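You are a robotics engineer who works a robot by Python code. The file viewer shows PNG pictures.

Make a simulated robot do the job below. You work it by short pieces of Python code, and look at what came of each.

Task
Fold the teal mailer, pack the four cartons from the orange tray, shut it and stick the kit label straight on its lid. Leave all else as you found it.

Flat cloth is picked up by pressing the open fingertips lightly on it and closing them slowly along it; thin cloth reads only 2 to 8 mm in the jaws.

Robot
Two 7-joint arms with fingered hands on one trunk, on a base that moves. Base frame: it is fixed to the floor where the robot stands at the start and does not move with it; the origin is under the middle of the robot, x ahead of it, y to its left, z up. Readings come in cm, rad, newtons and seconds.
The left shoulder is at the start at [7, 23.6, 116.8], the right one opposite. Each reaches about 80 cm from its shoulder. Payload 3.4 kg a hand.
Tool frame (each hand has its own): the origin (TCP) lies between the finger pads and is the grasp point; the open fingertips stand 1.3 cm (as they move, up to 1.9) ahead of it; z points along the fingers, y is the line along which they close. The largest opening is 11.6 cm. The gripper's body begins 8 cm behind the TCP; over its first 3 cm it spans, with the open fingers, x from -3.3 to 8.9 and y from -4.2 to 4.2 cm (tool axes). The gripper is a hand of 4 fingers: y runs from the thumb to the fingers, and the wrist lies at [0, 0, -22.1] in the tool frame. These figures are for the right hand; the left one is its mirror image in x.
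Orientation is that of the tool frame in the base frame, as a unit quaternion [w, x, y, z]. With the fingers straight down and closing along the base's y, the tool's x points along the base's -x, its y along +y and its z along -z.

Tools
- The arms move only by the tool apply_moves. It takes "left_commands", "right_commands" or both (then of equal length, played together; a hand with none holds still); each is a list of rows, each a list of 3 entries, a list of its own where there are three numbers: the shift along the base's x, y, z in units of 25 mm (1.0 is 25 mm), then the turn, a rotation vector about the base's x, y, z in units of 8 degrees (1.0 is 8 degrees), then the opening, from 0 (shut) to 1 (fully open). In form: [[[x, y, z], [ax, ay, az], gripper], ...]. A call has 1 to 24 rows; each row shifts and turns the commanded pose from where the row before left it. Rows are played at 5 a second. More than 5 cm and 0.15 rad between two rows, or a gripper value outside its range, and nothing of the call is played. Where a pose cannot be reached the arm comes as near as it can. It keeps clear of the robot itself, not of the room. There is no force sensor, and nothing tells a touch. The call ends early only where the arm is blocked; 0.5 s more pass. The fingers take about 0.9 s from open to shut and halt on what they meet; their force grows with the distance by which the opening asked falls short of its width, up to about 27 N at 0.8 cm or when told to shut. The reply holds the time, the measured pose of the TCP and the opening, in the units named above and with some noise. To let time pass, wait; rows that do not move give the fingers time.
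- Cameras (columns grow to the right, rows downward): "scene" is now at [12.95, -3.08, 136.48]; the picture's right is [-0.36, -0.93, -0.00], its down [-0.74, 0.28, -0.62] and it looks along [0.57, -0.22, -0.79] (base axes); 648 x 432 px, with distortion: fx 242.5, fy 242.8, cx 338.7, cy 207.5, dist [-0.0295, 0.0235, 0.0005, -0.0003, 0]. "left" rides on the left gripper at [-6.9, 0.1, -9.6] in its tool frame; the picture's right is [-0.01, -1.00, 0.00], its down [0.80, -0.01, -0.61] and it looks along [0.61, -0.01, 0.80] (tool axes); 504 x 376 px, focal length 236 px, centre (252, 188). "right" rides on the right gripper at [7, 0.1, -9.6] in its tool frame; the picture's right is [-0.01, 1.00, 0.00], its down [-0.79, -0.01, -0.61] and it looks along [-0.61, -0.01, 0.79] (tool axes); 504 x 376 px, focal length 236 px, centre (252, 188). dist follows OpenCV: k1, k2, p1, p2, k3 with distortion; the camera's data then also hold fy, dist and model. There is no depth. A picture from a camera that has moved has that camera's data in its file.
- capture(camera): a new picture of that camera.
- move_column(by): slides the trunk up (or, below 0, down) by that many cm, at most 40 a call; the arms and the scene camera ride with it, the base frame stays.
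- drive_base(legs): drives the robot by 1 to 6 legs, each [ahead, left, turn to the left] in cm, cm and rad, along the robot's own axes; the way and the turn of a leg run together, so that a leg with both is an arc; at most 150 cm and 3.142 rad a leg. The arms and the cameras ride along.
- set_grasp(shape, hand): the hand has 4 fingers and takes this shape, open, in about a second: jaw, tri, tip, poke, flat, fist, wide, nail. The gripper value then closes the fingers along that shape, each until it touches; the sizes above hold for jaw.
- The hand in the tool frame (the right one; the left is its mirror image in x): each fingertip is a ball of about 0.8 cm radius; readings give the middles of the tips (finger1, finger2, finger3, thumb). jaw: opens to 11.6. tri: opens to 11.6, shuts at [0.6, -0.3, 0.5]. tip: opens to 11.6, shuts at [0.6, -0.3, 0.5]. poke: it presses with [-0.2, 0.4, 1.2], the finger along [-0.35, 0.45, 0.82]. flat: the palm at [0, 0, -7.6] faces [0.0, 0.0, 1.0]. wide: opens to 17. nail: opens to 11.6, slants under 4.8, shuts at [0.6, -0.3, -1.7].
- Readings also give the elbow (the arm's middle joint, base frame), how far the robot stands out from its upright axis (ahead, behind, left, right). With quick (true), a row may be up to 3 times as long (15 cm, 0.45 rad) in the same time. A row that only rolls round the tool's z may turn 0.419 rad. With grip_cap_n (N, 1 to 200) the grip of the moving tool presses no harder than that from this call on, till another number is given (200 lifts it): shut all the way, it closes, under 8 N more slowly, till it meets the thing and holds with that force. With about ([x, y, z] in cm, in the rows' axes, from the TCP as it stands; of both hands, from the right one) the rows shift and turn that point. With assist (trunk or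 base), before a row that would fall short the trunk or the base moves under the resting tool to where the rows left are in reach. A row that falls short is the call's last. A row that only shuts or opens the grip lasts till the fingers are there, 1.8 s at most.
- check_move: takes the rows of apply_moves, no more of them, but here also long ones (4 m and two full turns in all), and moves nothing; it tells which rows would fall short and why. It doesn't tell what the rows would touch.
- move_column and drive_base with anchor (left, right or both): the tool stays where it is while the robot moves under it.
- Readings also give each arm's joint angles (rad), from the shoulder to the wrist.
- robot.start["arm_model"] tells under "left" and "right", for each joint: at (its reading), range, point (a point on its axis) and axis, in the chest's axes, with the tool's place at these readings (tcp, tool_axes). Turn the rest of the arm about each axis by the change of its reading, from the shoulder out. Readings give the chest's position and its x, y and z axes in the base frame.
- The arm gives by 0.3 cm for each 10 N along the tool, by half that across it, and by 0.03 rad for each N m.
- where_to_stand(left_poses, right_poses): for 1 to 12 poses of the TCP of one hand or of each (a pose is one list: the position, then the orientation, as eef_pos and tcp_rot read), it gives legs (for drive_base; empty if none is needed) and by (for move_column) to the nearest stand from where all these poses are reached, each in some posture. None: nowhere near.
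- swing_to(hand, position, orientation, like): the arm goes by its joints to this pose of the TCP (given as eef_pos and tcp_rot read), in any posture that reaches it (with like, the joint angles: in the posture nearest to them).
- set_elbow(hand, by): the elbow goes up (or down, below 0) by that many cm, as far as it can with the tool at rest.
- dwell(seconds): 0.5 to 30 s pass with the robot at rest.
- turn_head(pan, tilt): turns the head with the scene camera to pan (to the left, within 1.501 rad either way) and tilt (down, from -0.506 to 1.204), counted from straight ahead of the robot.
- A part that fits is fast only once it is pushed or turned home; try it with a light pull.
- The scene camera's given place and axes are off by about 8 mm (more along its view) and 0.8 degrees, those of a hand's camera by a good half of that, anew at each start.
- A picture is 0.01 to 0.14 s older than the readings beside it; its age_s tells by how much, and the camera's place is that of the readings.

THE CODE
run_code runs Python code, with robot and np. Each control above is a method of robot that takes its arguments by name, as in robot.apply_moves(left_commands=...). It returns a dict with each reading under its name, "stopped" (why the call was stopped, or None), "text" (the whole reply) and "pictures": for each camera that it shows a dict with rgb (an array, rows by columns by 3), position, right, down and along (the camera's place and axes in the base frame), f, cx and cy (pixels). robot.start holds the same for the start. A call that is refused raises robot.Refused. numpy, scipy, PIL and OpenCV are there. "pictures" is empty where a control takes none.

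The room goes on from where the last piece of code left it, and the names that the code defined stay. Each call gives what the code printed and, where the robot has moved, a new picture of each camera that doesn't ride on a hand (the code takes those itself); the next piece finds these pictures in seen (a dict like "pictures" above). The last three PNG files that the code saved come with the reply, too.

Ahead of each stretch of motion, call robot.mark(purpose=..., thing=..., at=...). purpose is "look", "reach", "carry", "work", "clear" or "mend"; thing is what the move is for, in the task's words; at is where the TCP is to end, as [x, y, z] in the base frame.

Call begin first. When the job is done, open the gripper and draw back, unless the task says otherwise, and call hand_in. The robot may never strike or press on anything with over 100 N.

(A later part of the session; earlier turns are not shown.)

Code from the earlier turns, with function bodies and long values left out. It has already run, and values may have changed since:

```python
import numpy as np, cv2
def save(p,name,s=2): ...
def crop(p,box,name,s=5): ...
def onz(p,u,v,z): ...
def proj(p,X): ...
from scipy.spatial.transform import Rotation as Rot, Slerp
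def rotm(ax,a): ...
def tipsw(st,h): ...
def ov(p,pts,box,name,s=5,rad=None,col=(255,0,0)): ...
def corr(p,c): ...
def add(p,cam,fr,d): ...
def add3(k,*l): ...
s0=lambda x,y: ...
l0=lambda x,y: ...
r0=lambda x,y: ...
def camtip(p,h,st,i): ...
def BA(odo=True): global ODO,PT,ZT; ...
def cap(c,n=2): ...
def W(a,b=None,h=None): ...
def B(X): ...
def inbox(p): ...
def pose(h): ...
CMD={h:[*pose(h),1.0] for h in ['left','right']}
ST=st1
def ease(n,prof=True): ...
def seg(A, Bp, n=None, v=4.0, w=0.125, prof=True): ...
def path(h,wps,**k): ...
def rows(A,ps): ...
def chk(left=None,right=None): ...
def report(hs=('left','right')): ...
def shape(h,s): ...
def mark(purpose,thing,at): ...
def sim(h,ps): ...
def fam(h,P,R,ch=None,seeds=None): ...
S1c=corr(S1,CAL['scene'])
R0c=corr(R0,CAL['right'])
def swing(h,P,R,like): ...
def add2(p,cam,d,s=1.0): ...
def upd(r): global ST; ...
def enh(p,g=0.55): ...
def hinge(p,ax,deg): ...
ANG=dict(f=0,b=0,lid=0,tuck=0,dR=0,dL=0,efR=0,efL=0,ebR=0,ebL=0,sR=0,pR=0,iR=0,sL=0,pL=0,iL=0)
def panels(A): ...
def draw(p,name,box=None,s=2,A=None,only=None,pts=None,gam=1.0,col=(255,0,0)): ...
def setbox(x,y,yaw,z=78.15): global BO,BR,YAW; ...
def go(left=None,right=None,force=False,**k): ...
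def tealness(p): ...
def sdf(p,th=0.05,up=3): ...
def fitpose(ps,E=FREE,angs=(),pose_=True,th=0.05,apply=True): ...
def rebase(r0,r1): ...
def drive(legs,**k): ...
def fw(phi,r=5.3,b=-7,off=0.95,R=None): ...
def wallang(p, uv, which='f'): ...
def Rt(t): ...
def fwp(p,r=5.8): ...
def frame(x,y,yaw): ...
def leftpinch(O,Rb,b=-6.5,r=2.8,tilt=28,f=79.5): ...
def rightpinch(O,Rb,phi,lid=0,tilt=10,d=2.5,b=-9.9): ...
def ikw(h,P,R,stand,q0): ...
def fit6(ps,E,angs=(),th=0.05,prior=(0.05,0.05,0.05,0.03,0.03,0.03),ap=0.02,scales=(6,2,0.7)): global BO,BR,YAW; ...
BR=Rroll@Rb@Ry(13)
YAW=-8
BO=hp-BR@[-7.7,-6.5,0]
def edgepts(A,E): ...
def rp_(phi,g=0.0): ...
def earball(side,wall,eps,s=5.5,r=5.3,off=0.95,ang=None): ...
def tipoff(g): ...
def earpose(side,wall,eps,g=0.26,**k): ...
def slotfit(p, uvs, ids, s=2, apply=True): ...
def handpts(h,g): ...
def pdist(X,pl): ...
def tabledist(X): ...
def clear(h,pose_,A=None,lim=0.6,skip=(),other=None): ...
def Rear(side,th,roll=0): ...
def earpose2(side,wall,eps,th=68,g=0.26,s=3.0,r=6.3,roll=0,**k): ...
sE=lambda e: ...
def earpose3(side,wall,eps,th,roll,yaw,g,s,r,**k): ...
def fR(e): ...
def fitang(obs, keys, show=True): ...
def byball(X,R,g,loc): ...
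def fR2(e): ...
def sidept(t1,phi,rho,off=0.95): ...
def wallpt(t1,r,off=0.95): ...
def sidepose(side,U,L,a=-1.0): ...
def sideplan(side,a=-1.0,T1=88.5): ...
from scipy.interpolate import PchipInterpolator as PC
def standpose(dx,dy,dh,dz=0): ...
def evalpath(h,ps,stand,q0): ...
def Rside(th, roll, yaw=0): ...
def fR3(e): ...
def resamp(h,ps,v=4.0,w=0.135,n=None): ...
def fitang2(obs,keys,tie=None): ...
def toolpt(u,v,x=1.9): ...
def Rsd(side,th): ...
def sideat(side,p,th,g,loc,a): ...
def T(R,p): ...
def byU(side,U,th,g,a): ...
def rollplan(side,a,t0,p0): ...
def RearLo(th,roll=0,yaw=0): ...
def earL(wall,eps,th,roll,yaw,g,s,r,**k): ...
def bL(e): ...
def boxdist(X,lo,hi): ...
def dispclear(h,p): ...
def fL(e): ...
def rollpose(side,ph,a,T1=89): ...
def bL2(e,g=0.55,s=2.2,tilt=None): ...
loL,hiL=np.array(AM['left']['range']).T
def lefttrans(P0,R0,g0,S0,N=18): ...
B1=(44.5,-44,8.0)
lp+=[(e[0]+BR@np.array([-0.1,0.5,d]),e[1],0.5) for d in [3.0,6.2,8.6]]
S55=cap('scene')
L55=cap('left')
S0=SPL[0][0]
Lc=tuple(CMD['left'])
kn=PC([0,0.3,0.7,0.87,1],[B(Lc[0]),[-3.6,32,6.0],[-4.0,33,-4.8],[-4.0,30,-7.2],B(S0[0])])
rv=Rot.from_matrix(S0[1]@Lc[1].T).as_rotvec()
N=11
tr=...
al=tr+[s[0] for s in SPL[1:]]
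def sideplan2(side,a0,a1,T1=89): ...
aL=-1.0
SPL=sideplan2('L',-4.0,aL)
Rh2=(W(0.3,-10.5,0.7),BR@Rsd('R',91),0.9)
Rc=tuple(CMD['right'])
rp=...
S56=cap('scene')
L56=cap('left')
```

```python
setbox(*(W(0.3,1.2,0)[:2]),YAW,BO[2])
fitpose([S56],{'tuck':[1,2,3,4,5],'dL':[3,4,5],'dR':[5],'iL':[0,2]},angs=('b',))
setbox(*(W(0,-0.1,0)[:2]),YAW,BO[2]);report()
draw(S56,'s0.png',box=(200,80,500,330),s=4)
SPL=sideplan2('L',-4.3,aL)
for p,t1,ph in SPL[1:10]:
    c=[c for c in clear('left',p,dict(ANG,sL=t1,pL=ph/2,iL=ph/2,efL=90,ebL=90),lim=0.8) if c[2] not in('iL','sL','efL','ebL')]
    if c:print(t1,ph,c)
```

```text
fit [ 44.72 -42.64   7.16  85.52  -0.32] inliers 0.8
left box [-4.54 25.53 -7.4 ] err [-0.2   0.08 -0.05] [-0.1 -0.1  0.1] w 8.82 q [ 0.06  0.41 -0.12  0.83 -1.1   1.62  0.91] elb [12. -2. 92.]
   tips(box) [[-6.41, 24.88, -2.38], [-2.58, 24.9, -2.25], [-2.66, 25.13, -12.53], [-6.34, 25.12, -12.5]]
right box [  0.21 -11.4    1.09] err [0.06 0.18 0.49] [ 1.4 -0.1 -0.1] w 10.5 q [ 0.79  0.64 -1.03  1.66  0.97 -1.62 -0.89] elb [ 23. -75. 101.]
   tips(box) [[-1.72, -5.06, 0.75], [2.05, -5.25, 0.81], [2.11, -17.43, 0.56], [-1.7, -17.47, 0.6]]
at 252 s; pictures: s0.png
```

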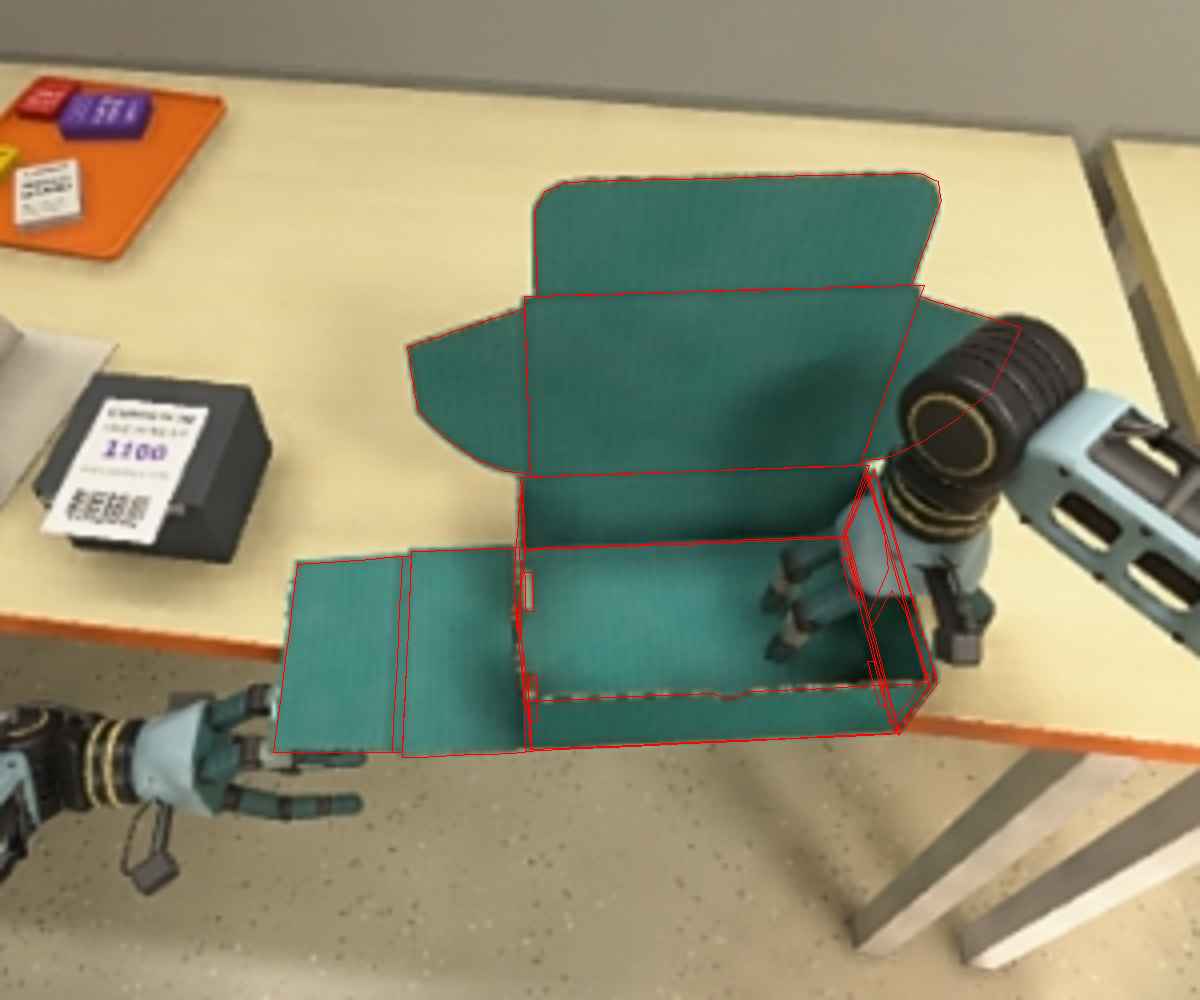

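```python
Rc=tuple(CMD['right']);Rn=(Rc[0]+[0,0,-0.25],rotm(BR[:,0],np.radians(-1.0))@Rc[1],Rc[2])
print(B(Rn[0]+Rn[1]@np.array([0,6,0.45])),B(Rn[0]+Rn[1]@np.array([0,-6,0.45])))
mark('work','teal mailer: left side wall',SPL[9][0][0])
go(left=[s[0] for s in SPL[1:10]],right=[Rn])
S57=cap('scene');L57=cap('left');ANG.update(sL=89,pL=2,iL=2,efL=90,ebL=90)
draw(S57,'s.png',box=(240,100,480,300),s=5);draw(L57,'l.png',s=2,only=['sL','pL','iL','f','efL'])
```

```text
[ 0.09688767 -5.59180994 -0.30912163] [  0.15492519 -17.58435952   0.10966988]
t 254.7 chest [ -0.09 -36.01 116.64]
left box [-1.   13.62  8.96] err [-0.02  0.18 -0.05] [-0.1 -0.  -0.2] w 8.73 q [-0.06  0.41 -0.16  1.66 -1.19  1.24  1.54] elb [ 9. -2. 91.]
   tips(box) [[-2.87, 13.14, 13.99], [0.89, 13.13, 14.31], [0.92, 13.21, 3.77], [-2.8, 13.23, 3.86]]
right box [  0.25 -11.43   1.2 ] err [0.11 0.15 0.85] [2.4 0.  0.3] w 10.57 q [ 0.79  0.63 -1.03  1.66  0.98 -1.62 -0.9 ] elb [ 24. -75. 101.]
   tips(box) [[-1.71, -5.5, 0.75], [2.09, -5.43, 0.75], [2.19, -17.45, 0.67], [-1.62, -17.52, 0.71]]
at 255 s; pictures: scene, s.png, l.png
```

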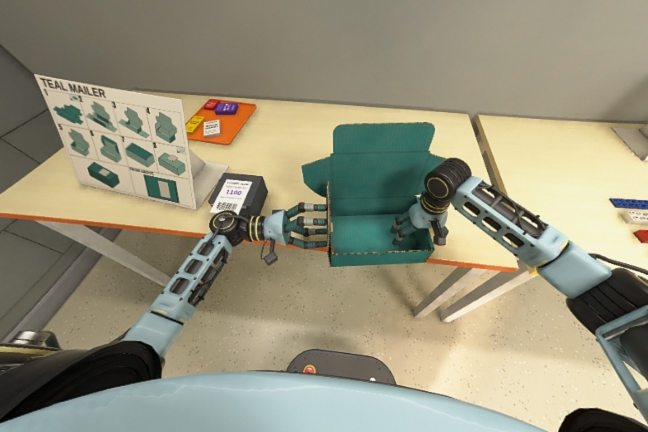

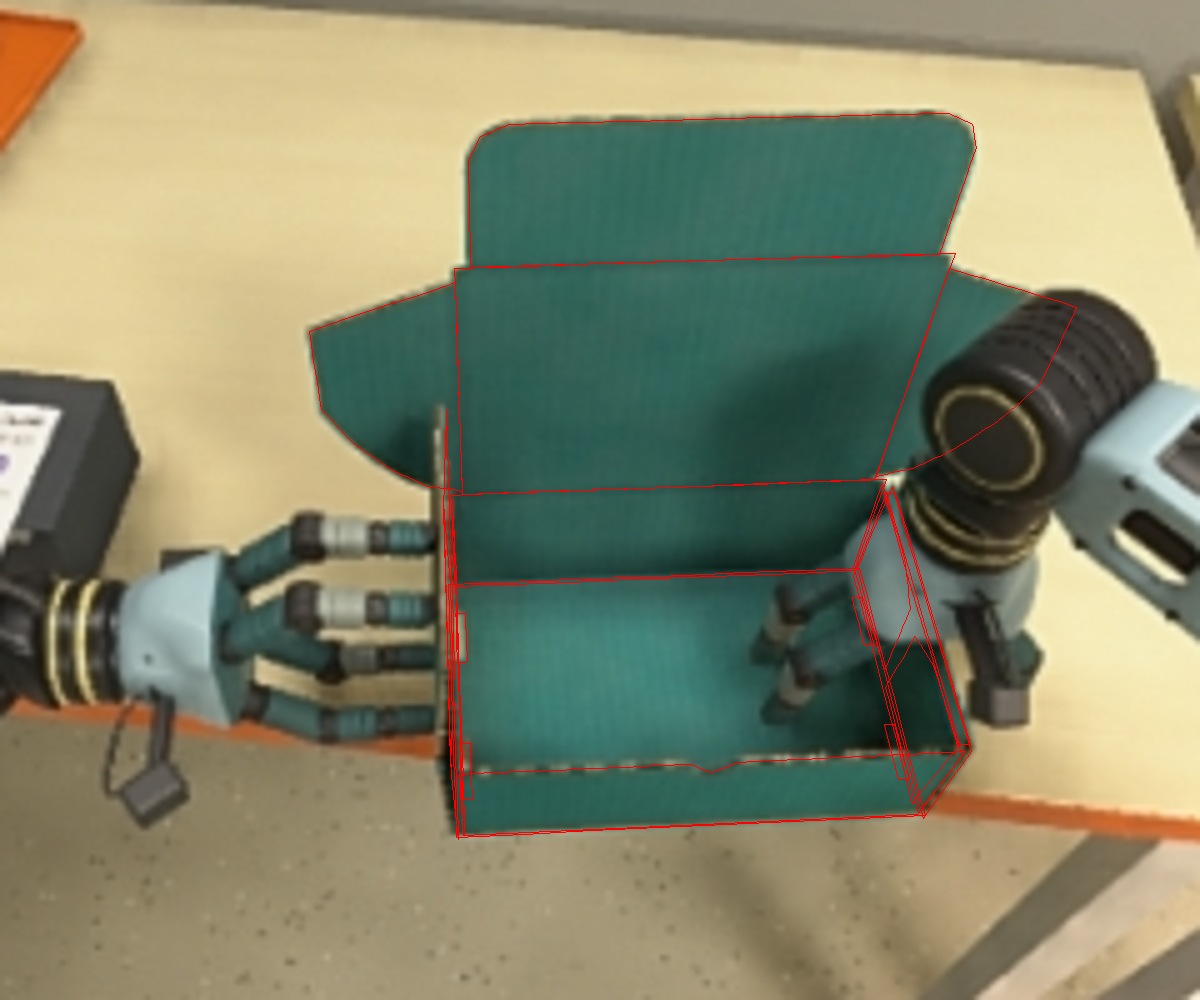

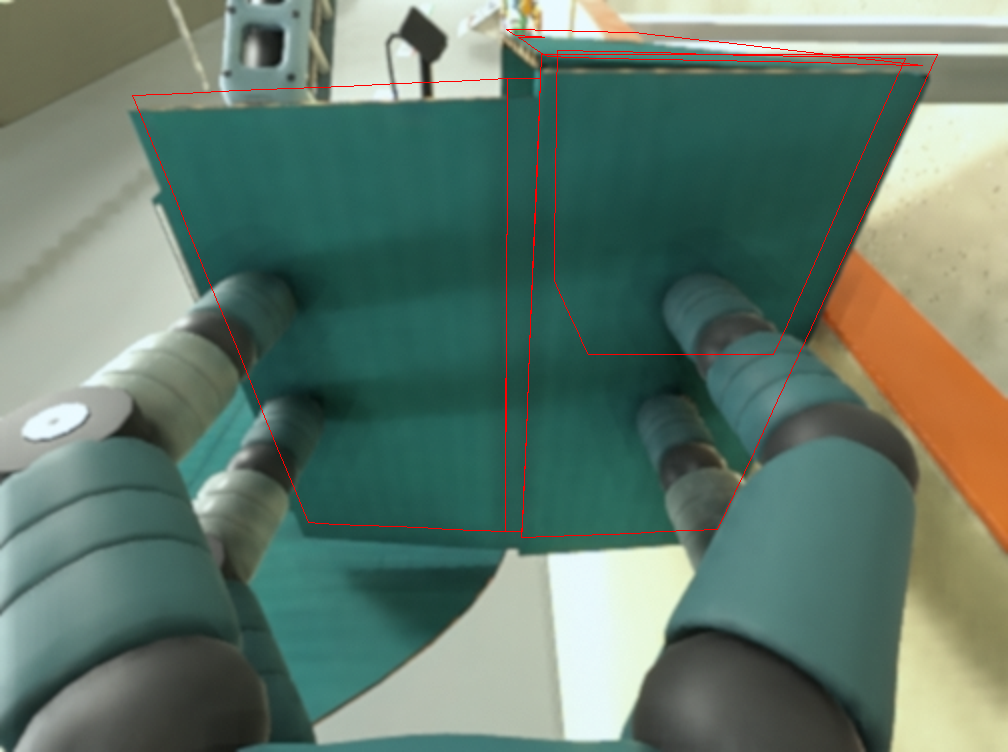

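```python
setbox(*(W(0.2,0.1,0)[:2]),YAW,BO[2]);SPL=sideplan2('L',-4.3,aL-0.2)
mark('work','teal mailer: left inner panel',SPL[-1][0][0])
go(left=[s[0] for s in SPL[10:14]])
S58=cap('scene');L58=cap('left');ANG.update(sL=89,pL=26,iL=26)
draw(S58,'s.png',box=(200,100,480,300),s=4);draw(L58,'l.png',s=2,only=['sL','pL','iL','f','efL'])
```

```text
t 256.0 chest [ -0.15 -36.05 116.77]
left box [-1.42 11.16  8.48] err [-0.24  0.16  0.01] [-0.1 -0.2  0.4] w 8.56 q [ 0.1   0.6  -0.37  1.95 -1.7   1.12  2.13] elb [13.  2. 94.]
   tips(box) [[-3.34, 8.25, 12.6], [0.46, 8.25, 12.66], [0.54, 13.33, 3.81], [-3.23, 13.24, 3.8]]
right box [  0.14 -11.52   1.21] err [0.19 0.18 0.86] [2.6 0.3 0.3] w 10.6 q [ 0.79  0.63 -1.03  1.65  0.98 -1.62 -0.9 ] elb [ 24. -74. 101.]
   tips(box) [[-1.82, -5.58, 0.8], [1.98, -5.51, 0.78], [2.08, -17.53, 0.65], [-1.73, -17.6, 0.71]]
at 256 s; pictures: scene, s.png, l.png
```

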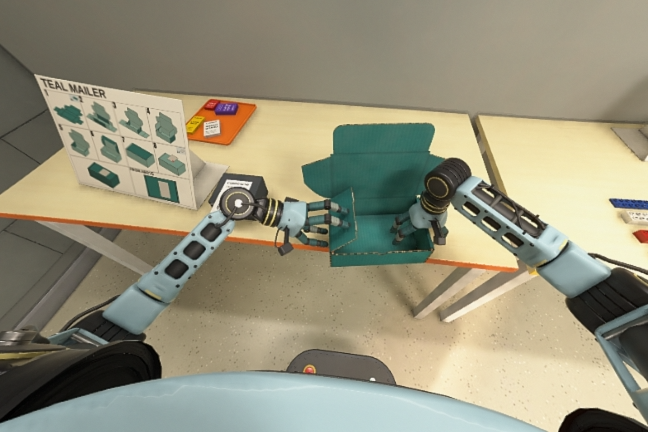

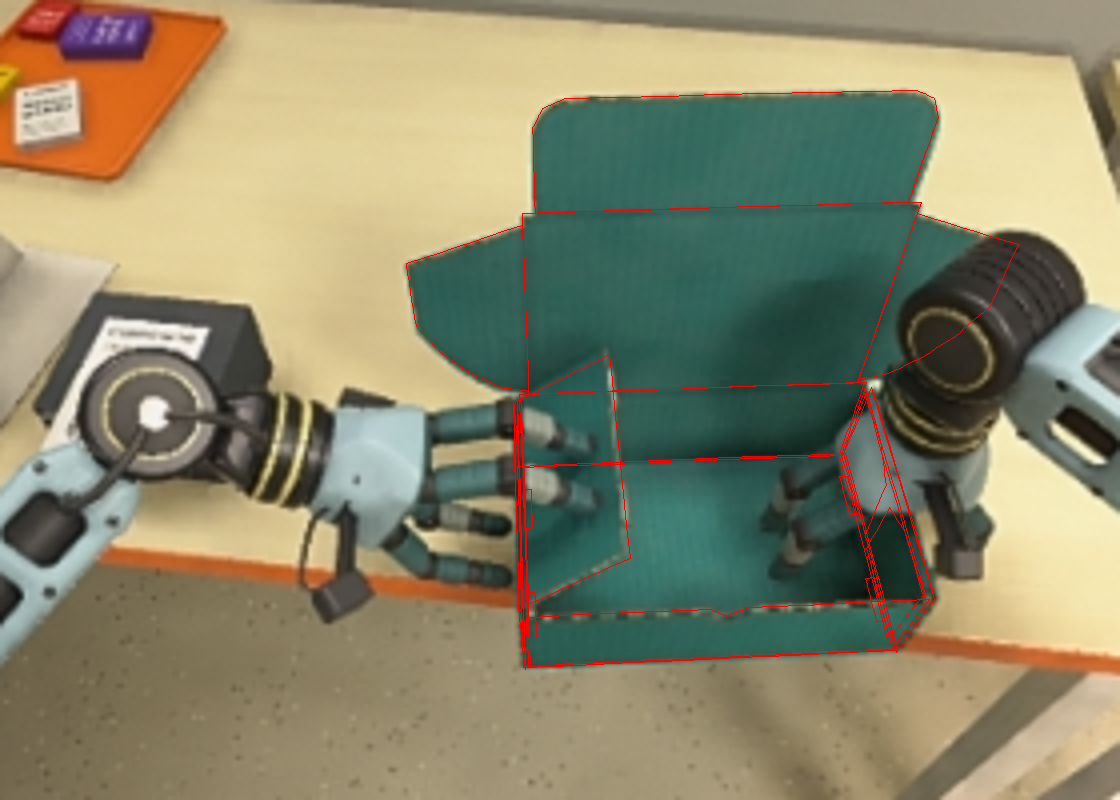

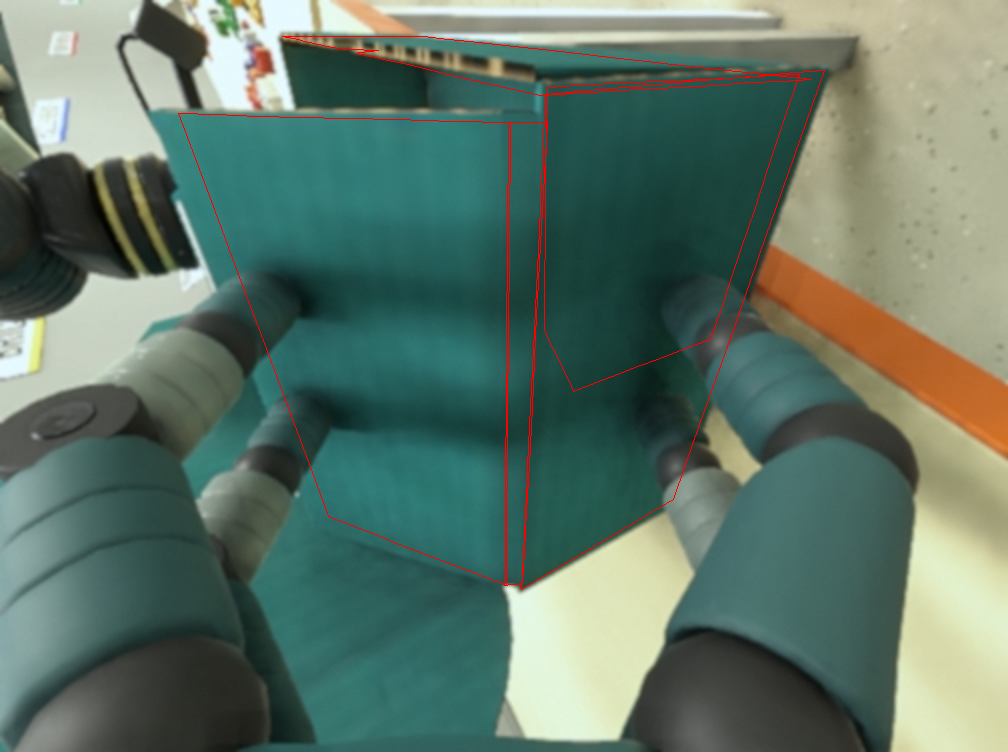

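```python
go(left=[s[0] for s in SPL[14:20]])
S59=cap('scene');L59=cap('left');ANG.update(sL=89,pL=60.5,iL=60.5)
draw(S59,'s.png',box=(240,100,480,300),s=5);draw(L59,'l.png',s=2,only=['sL','pL','iL','f','efL'])
```

```text
t 257.8 chest [  0.01 -36.11 116.77]
left box [-1.22 10.18  4.87] err [-0.05  0.23  0.02] [ 0.1  0.  -0.1] w 5.63 q [ 0.48  0.5  -0.74  1.92 -2.19  1.51  2.62] elb [21. -1. 96.]
   tips(box) [[-3.15, 6.89, 5.91], [0.7, 6.93, 5.8], [0.64, 13.29, 2.84], [-3.02, 13.4, 2.76]]
right box [  0.05 -11.51   1.13] err [0.1  0.17 0.78] [ 2.5 -0.2  0.2] w 10.57 q [ 0.79  0.63 -1.03  1.66  0.97 -1.62 -0.9 ] elb [ 24. -75. 102.]
   tips(box) [[-2.0, -5.45, 0.73], [1.92, -5.43, 0.69], [1.98, -17.53, 0.6], [-1.83, -17.59, 0.62]]
at 258 s; pictures: scene, s.png, l.png
```

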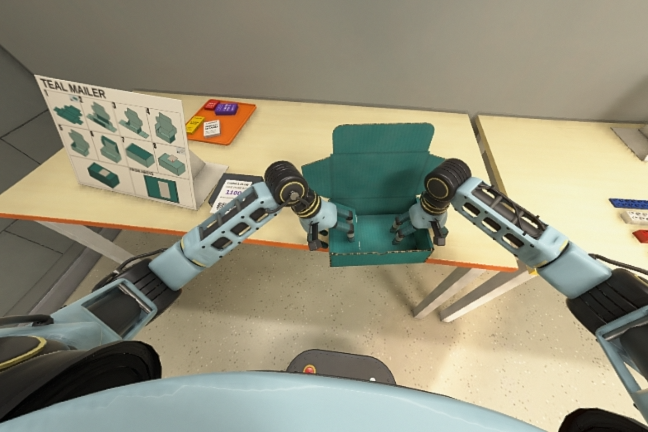

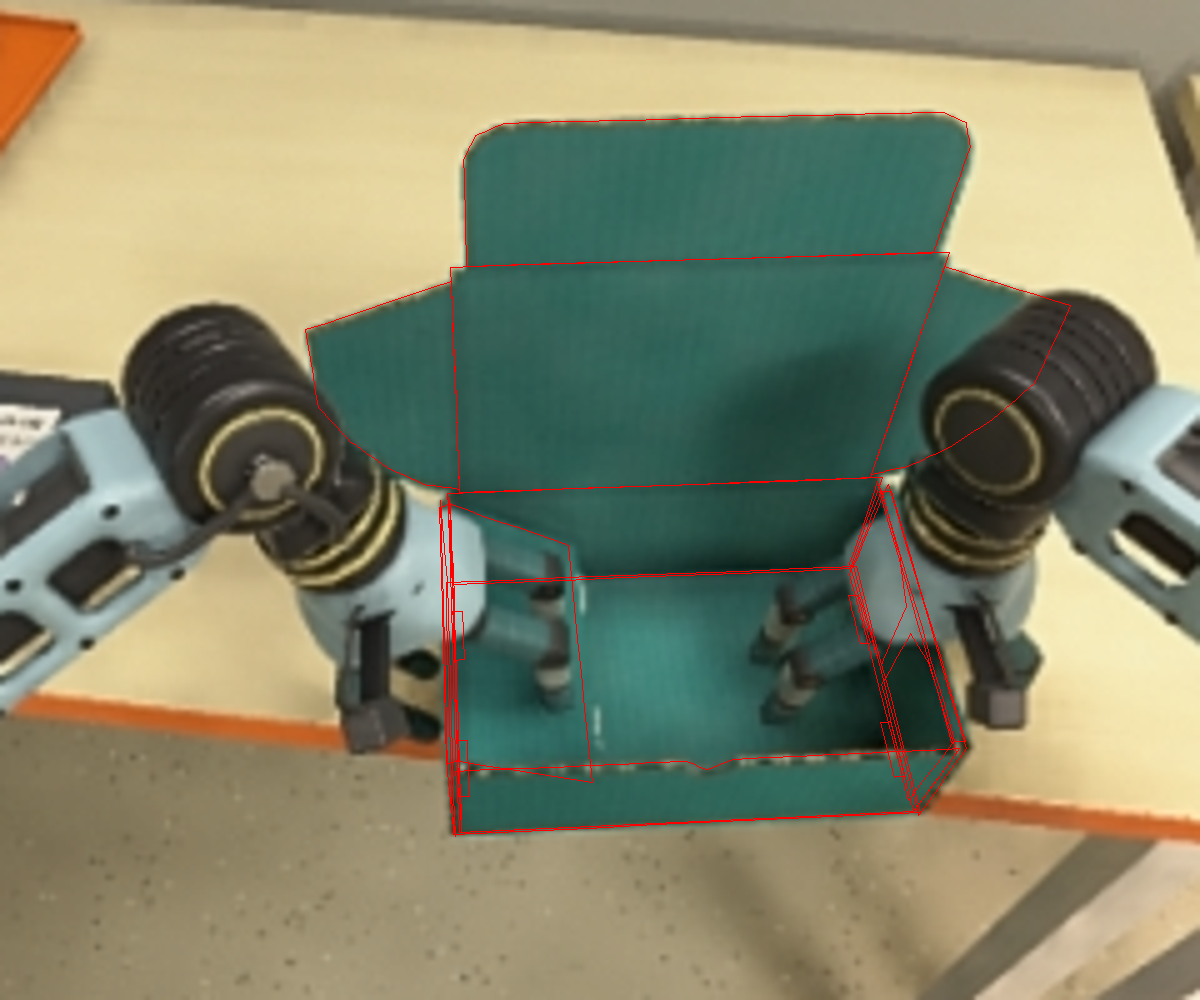

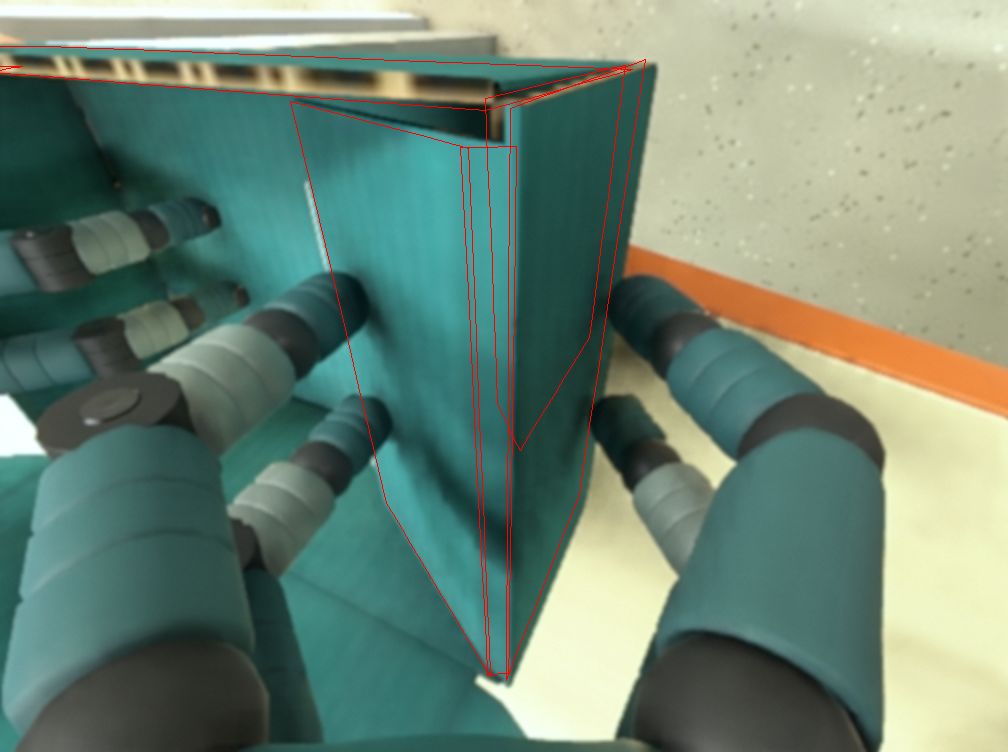

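```python
aa=aL-0.2
ps=[sidepose('L',sidept(89,ph,r),wallpt(89,l),aa) for ph,r,l in [(132,5.7,2.7),(142,5.9,2.3),(150,6.1,1.9)]]
UL=[((-3.75,1.6),(1.05,1.55)),((-3.1,1.45),(1.0,1.45)),((-2.4,1.55),(0.95,1.55)),((-1.7,1.7),(0.9,1.7))]
ps+=[sidepose('L',np.array(u),np.array(l),aa) for u,l in UL]
e=ps[-1];ps+=[(e[0],e[1],0.03),(e[0],e[1],0.0),(e[0],e[1],0.0)]
print([round(float(np.degrees(np.arcsin(-(BR.T@p[1])[2,2])))) for p in ps])
mark('work','teal mailer: left inner panel tabs',e[0])
go(left=ps)
S60=cap('scene');L60=cap('left');ANG.update(sL=90,pL=90,iL=90)
draw(S60,'s.png',box=(240,100,480,300),s=5);draw(L60,'l.png',s=2,only=['sL','pL','iL','f','efL'])
```

```text
[70, 74, 76, 89, 90, 90, 90, 90, 90, 90]
Traceback (most recent call last):
  File "code146", line 8, in <module>
    go(left=ps)
    ~~^^^^^^^^^
  File "code33", line 13, in go
    return _go(left,right,**k)
  File "code22", line 9, in go
    r=robot.apply_moves(**{h+'_commands':rows(CMD[h],ps[i:j]) for h,ps in D.items()},**k);upd(r)
Refused: row 4 steps farther than a row can; nothing moved
at 258 s; pictures: scene
```

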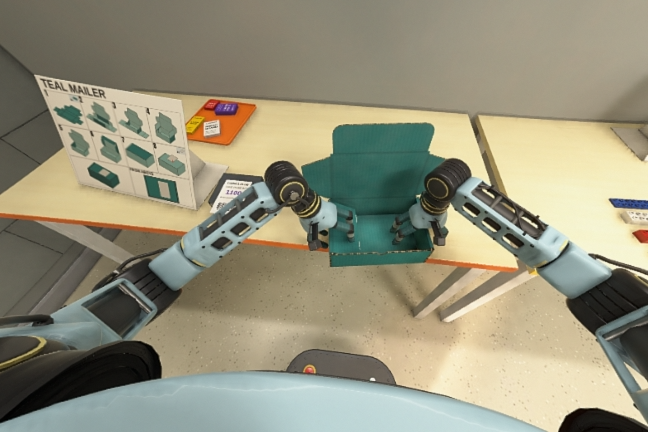

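```python
ps=[sidepose('L',sidept(89,ph,r),wallpt(89,l),aa) for ph,r,l in [(132,5.7,2.8),(142,6.0,2.5),(150,6.2,2.2)]]
UL=[((-3.95,2.05),(1.05,1.7)),((-3.7,1.55),(1.05,1.5)),((-3.1,1.45),(1.0,1.45)),((-2.4,1.55),(0.95,1.55)),((-1.7,1.7),(0.9,1.7))]
ps+=[sidepose('L',np.array(u),np.array(l),aa) for u,l in UL]
e=ps[-1];ps+=[(e[0],e[1],0.03),(e[0],e[1],0.0),(e[0],e[1],0.0)]
print([round(float(np.degrees(np.arcsin(-(BR.T@p[1])[2,2])))) for p in ps])
go(left=ps)
S60=cap('scene');L60=cap('left');ANG.update(sL=90,pL=90,iL=90)
draw(S60,'s.png',box=(240,100,480,300),s=5);draw(L60,'l.png',s=2,only=['sL','pL','iL','f','efL'])
```

```text
[70, 76, 80, 86, 89, 90, 90, 90, 90, 90, 90]
t 260.5 chest [  0.07 -35.95 116.76]
left box [-1.15 11.87  2.26] err [0.03 0.17 0.11] [ 0.  -0.   0.1] w 2.09 q [ 0.67  0.35 -0.98  1.74 -2.38  1.82  2.75] elb [25. -6. 97.]
   tips(box) [[-2.97, 11.17, 2.28], [0.68, 11.26, 2.29], [0.79, 13.27, 2.04], [-2.96, 13.03, 2.02]]
right box [  0.09 -11.37   1.11] err [0.12 0.32 0.76] [ 2.1 -0.1  0.4] w 10.23 q [ 0.79  0.63 -1.03  1.66  0.97 -1.62 -0.89] elb [ 24. -74. 102.]
   tips(box) [[-1.85, -5.23, 0.67], [1.92, -5.27, 0.71], [2.04, -16.73, 0.48], [-1.69, -17.09, 0.54]]
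at 260 s; pictures: scene, s.png, l.png
```

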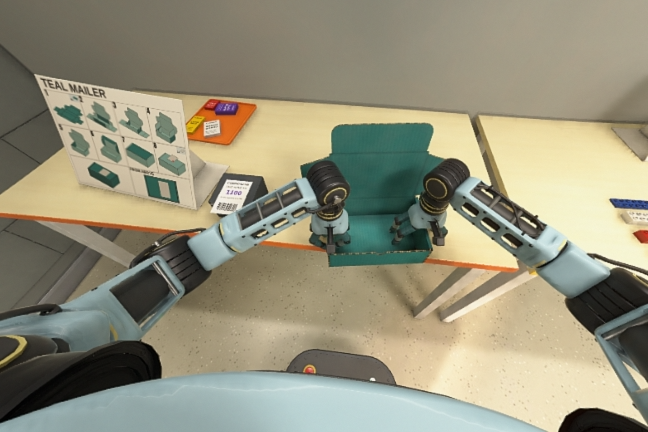

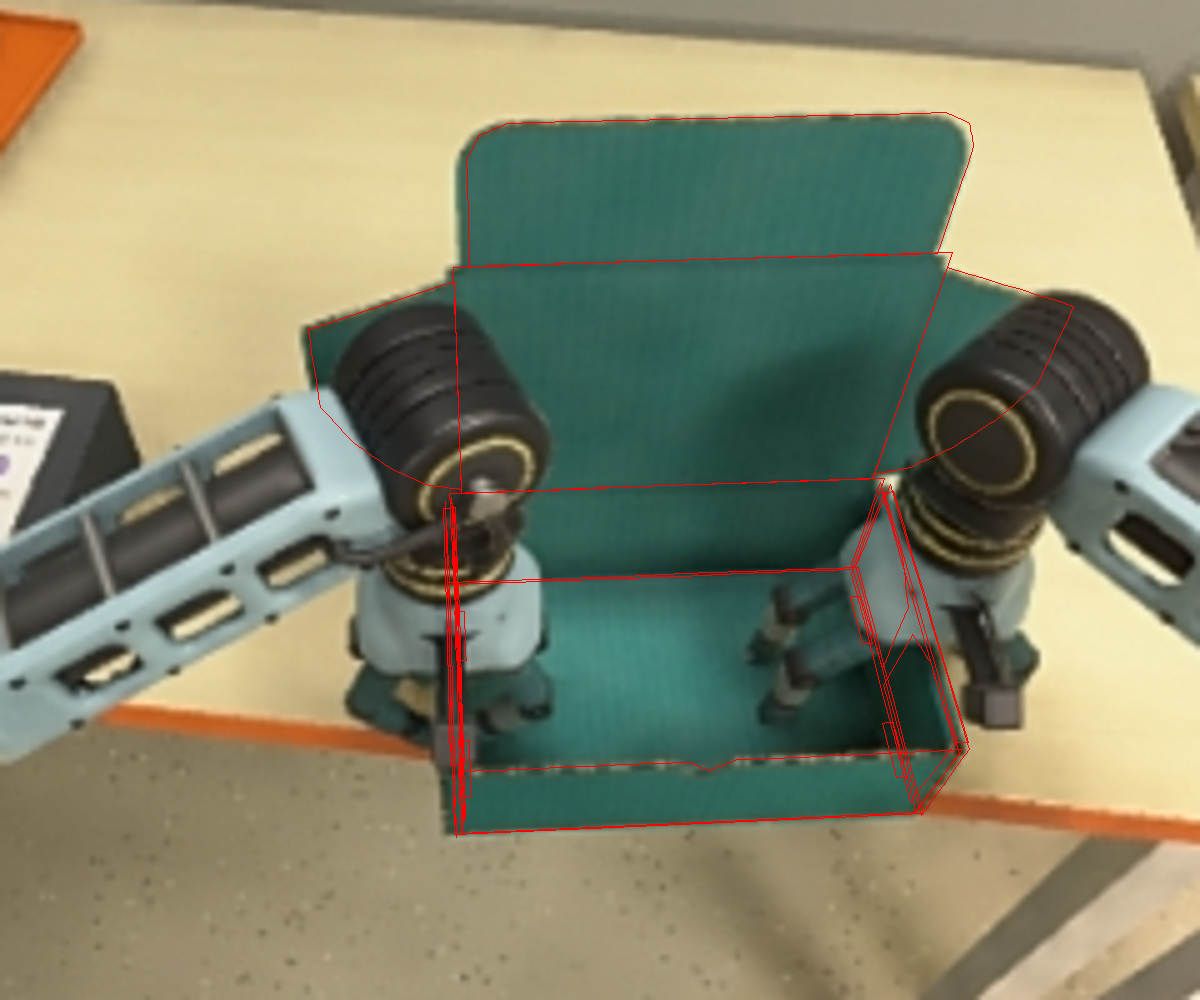

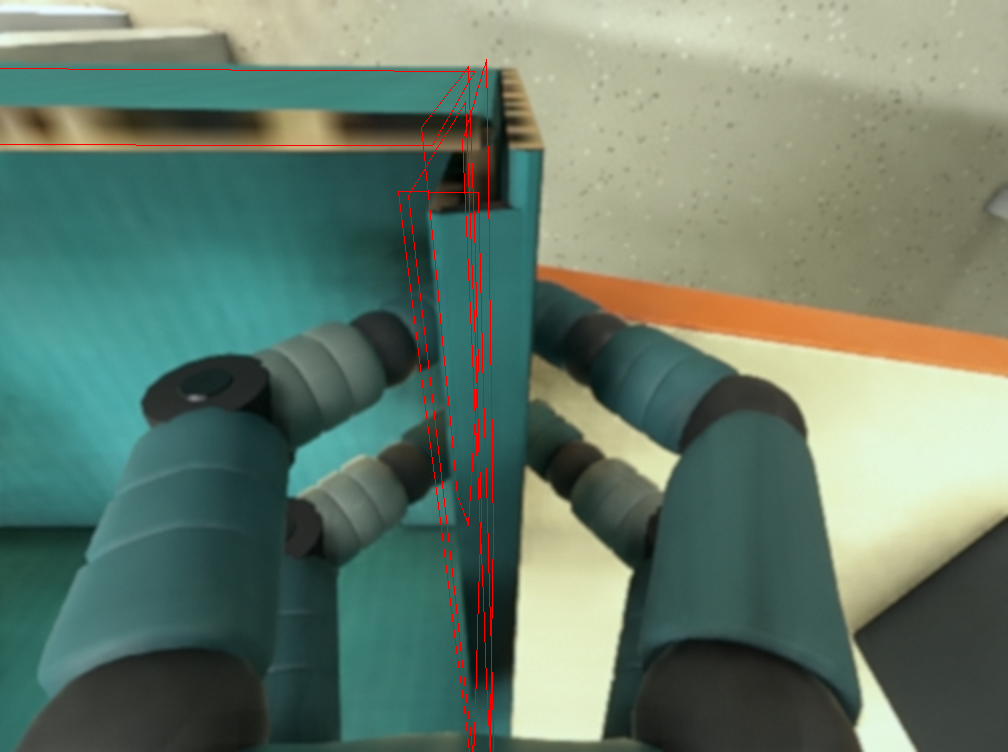

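```python
S61=cap('scene',8)
def cropw(p,X,half,name,s=10):
    u,v=proj(p,np.array(X,float))[0];b=(int(u-half[0]),int(v-half[1]),int(u+half[0]),int(v+half[1]));crop(p,b,name,s);print(name,b,p['position'].round(1));return b
bA=cropw(S61,(92,18,79),(50,32),'a.png',10);bB=cropw(S1c,(92,18,79),(55,36),'b.png',10);bC=cropw(R0c,(92,18,79),(70,50),'c.png',7)
```

```text
a.png (170, 89, 270, 153) [ 12.3 -35.5 137.1]
b.png (149, 114, 259, 186) [ 31.7 -37.  137. ]
c.png (386, 231, 526, 331) [ 29.1 -40.3 116.7]
at 260 s; pictures: a.png, b.png, c.png
```

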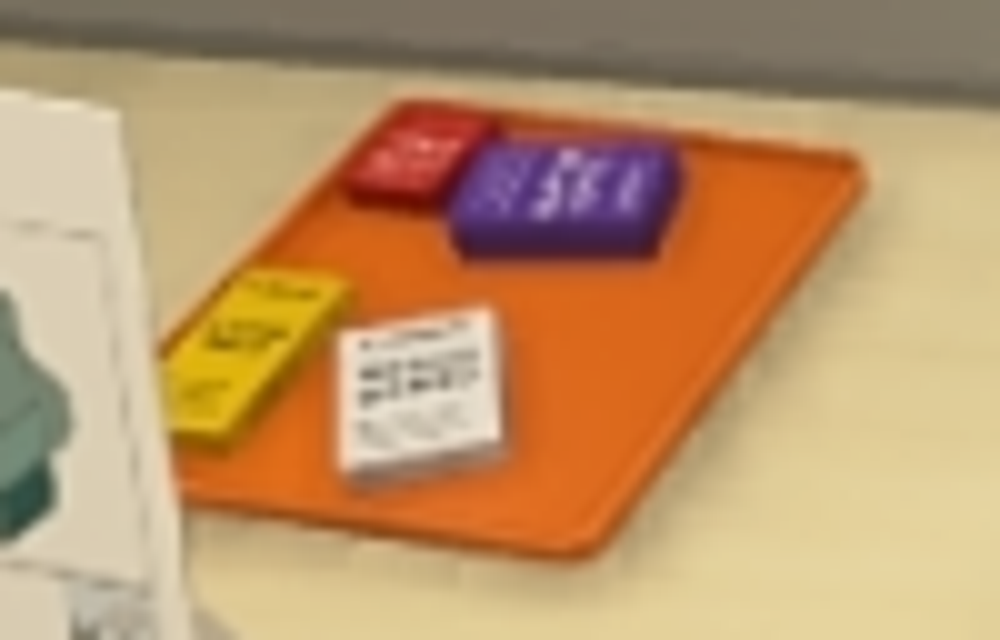

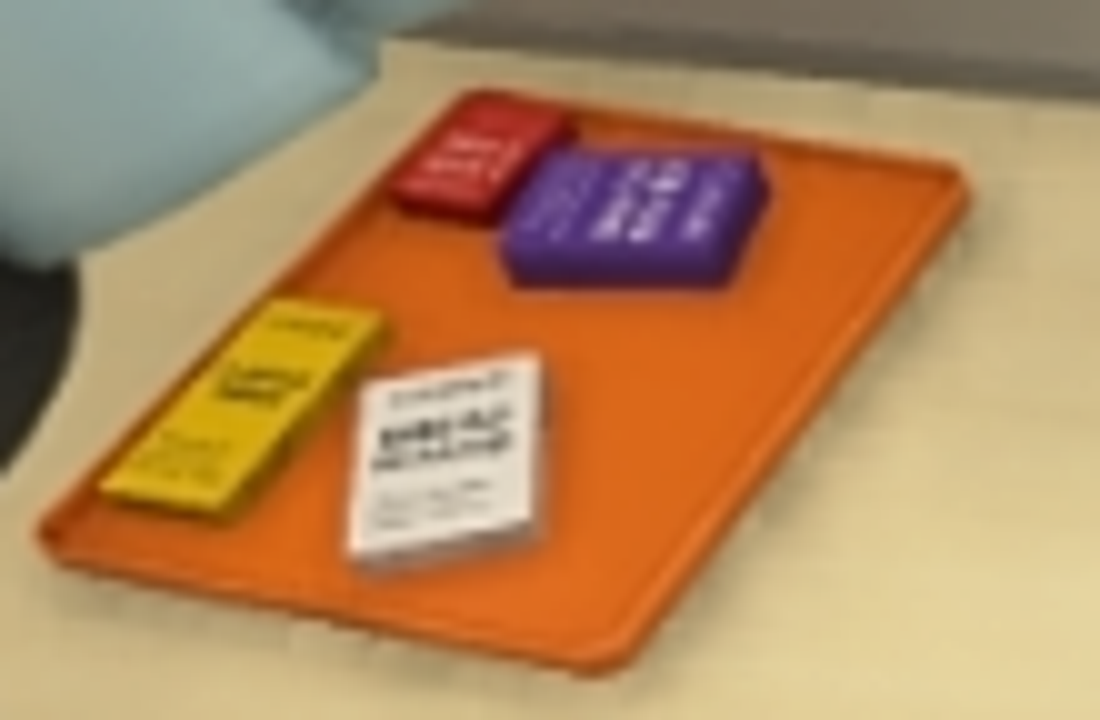

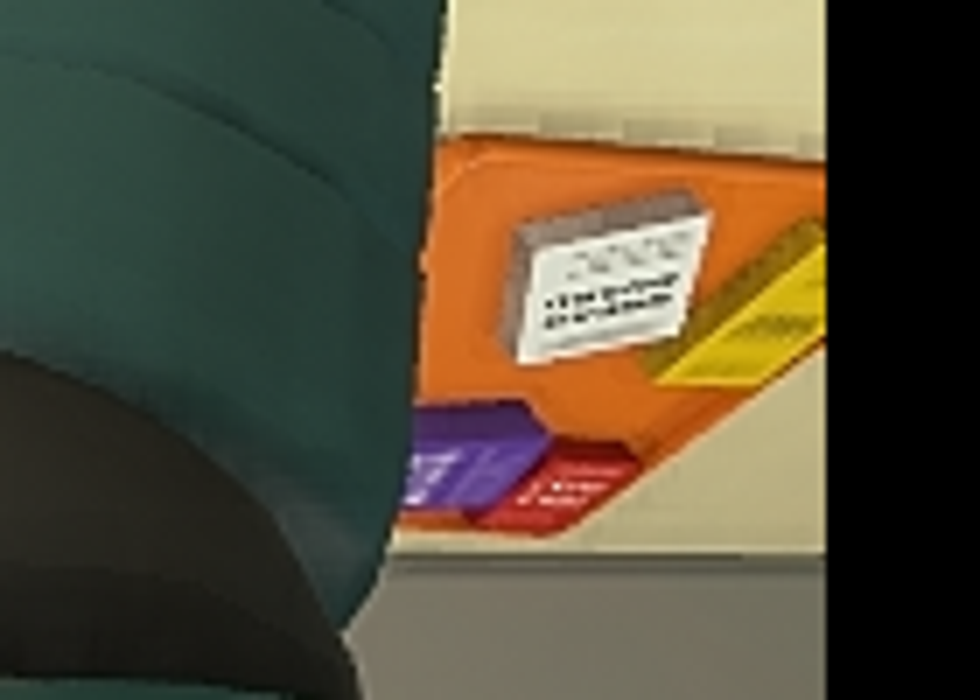

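```python
import inspect
S=cap('scene'); save(S,'s.png') if False else None
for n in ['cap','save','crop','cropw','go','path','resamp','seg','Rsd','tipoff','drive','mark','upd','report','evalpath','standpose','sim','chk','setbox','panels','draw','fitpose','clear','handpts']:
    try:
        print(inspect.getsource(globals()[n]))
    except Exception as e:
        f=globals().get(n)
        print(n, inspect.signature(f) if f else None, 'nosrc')
```

```text
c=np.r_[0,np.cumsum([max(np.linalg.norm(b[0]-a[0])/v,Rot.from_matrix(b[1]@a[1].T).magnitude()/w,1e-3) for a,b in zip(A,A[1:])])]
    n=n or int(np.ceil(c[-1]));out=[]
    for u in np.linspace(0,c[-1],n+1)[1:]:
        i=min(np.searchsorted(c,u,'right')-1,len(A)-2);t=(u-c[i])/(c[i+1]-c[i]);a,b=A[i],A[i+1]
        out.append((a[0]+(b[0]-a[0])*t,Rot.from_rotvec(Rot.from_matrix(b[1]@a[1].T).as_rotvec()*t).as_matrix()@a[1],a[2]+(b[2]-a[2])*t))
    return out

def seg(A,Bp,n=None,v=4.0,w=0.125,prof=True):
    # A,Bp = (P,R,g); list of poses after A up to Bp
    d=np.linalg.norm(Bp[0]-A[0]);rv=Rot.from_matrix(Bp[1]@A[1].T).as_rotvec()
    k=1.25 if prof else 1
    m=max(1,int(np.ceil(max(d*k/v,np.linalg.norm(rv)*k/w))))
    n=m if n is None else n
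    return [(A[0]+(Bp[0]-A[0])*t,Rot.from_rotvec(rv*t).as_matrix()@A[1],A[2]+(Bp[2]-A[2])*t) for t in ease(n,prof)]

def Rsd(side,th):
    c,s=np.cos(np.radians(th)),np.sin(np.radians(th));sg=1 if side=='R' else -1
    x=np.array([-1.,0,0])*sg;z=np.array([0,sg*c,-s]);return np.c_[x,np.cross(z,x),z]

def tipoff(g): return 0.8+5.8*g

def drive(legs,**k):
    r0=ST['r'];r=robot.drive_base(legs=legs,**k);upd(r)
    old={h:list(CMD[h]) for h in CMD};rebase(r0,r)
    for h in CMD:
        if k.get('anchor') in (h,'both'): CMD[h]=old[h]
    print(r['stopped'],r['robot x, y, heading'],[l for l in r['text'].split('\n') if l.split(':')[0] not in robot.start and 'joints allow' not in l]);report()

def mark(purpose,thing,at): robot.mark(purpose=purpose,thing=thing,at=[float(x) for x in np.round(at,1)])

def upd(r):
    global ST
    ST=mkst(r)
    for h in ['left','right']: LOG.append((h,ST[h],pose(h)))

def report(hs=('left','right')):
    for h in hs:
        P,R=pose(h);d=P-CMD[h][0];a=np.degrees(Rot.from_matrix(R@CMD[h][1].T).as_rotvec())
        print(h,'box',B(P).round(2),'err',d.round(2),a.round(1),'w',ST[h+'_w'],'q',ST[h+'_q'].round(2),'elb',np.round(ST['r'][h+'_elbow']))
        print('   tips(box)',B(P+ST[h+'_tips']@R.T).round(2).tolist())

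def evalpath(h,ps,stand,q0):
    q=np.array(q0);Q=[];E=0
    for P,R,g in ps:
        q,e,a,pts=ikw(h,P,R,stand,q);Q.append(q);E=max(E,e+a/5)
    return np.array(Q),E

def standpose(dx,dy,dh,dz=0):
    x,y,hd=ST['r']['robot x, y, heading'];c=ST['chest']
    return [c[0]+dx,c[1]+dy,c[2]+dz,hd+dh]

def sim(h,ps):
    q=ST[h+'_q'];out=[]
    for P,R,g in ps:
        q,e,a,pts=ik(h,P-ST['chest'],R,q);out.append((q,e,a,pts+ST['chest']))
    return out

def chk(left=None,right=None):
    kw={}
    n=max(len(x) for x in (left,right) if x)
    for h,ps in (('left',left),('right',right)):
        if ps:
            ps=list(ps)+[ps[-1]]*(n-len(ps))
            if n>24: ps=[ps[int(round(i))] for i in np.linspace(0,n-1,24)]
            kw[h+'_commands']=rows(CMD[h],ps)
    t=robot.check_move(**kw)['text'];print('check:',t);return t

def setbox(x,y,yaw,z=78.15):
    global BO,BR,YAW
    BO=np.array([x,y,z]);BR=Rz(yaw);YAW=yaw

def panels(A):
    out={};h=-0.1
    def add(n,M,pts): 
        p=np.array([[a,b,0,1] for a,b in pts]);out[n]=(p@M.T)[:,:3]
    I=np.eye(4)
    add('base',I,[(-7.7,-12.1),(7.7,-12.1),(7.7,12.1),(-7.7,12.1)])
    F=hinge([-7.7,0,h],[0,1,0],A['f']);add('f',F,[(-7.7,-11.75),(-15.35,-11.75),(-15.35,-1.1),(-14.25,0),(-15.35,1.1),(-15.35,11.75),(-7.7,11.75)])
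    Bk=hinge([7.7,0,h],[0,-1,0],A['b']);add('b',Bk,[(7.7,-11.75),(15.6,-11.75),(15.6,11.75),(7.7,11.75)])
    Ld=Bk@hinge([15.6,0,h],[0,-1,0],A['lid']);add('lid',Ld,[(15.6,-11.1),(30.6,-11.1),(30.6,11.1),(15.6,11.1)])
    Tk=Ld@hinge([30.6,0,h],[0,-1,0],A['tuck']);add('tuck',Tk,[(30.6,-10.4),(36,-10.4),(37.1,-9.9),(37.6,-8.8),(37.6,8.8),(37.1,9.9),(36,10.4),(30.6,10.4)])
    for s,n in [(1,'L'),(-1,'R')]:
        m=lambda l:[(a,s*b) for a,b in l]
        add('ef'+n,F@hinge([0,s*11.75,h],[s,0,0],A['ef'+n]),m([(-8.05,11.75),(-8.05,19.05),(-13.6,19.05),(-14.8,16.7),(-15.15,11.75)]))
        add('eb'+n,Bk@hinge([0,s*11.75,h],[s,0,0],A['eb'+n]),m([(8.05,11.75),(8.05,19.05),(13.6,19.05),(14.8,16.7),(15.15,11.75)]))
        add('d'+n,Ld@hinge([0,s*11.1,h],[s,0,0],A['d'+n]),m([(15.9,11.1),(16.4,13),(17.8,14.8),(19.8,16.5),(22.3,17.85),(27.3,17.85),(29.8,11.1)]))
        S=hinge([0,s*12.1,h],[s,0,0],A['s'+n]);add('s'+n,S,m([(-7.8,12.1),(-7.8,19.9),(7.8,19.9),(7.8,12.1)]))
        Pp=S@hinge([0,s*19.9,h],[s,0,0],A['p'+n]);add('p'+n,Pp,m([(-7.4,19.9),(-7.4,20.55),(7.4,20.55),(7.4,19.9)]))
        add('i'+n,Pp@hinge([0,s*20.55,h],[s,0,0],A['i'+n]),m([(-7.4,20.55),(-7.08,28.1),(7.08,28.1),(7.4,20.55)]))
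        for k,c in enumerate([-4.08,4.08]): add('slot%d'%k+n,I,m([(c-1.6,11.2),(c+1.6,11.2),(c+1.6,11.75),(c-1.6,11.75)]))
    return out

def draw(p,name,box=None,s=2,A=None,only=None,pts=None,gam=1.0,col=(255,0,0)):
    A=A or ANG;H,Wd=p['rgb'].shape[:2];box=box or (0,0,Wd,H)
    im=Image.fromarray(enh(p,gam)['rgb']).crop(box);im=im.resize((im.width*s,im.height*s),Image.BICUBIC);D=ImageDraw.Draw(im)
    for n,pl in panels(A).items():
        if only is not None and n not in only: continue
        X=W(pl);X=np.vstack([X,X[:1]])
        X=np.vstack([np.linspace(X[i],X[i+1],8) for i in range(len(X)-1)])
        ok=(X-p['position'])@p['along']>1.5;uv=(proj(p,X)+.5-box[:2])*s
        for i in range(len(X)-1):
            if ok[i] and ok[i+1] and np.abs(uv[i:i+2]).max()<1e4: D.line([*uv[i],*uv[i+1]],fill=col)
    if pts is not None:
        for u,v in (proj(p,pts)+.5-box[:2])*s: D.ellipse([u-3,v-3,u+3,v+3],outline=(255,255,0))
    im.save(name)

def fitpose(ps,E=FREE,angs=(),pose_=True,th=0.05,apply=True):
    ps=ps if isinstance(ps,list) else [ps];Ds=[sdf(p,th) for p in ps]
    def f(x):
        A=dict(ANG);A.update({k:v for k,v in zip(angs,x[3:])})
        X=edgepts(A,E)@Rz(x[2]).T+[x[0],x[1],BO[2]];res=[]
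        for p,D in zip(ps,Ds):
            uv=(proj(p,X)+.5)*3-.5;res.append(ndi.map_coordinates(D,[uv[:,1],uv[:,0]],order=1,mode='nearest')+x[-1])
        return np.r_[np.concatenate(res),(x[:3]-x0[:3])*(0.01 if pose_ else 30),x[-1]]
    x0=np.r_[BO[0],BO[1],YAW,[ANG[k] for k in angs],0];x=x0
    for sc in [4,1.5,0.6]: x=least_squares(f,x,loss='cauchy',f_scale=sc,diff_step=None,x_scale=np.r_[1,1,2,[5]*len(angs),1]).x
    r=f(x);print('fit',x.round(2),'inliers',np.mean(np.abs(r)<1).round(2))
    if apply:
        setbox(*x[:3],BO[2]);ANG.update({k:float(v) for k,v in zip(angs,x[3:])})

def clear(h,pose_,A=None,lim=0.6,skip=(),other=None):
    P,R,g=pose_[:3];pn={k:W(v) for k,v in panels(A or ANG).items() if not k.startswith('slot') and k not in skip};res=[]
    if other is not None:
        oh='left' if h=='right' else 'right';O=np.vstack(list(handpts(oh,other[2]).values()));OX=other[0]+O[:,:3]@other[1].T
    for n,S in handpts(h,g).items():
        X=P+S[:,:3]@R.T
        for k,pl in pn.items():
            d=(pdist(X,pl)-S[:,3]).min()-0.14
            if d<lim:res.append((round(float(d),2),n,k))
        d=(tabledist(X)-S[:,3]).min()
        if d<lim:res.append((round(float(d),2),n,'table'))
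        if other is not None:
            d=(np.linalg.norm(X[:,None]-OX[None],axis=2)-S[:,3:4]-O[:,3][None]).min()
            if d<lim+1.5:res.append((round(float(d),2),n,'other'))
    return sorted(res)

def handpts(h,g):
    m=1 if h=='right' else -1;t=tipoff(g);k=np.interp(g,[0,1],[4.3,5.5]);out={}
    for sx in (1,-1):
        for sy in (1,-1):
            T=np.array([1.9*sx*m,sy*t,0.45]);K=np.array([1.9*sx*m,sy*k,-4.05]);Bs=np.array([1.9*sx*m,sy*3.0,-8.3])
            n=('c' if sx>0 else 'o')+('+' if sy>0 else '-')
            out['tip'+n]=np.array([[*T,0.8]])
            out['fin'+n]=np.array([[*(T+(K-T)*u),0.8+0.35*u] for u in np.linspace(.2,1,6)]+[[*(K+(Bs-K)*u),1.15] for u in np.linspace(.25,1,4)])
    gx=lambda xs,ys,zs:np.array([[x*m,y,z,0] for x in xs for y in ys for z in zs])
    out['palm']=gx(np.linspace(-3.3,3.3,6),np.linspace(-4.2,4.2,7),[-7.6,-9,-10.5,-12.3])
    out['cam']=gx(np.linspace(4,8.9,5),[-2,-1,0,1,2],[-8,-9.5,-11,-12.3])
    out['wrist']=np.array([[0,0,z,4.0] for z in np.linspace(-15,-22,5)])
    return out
at 260 s; pictures: none, as the robot has not moved
```

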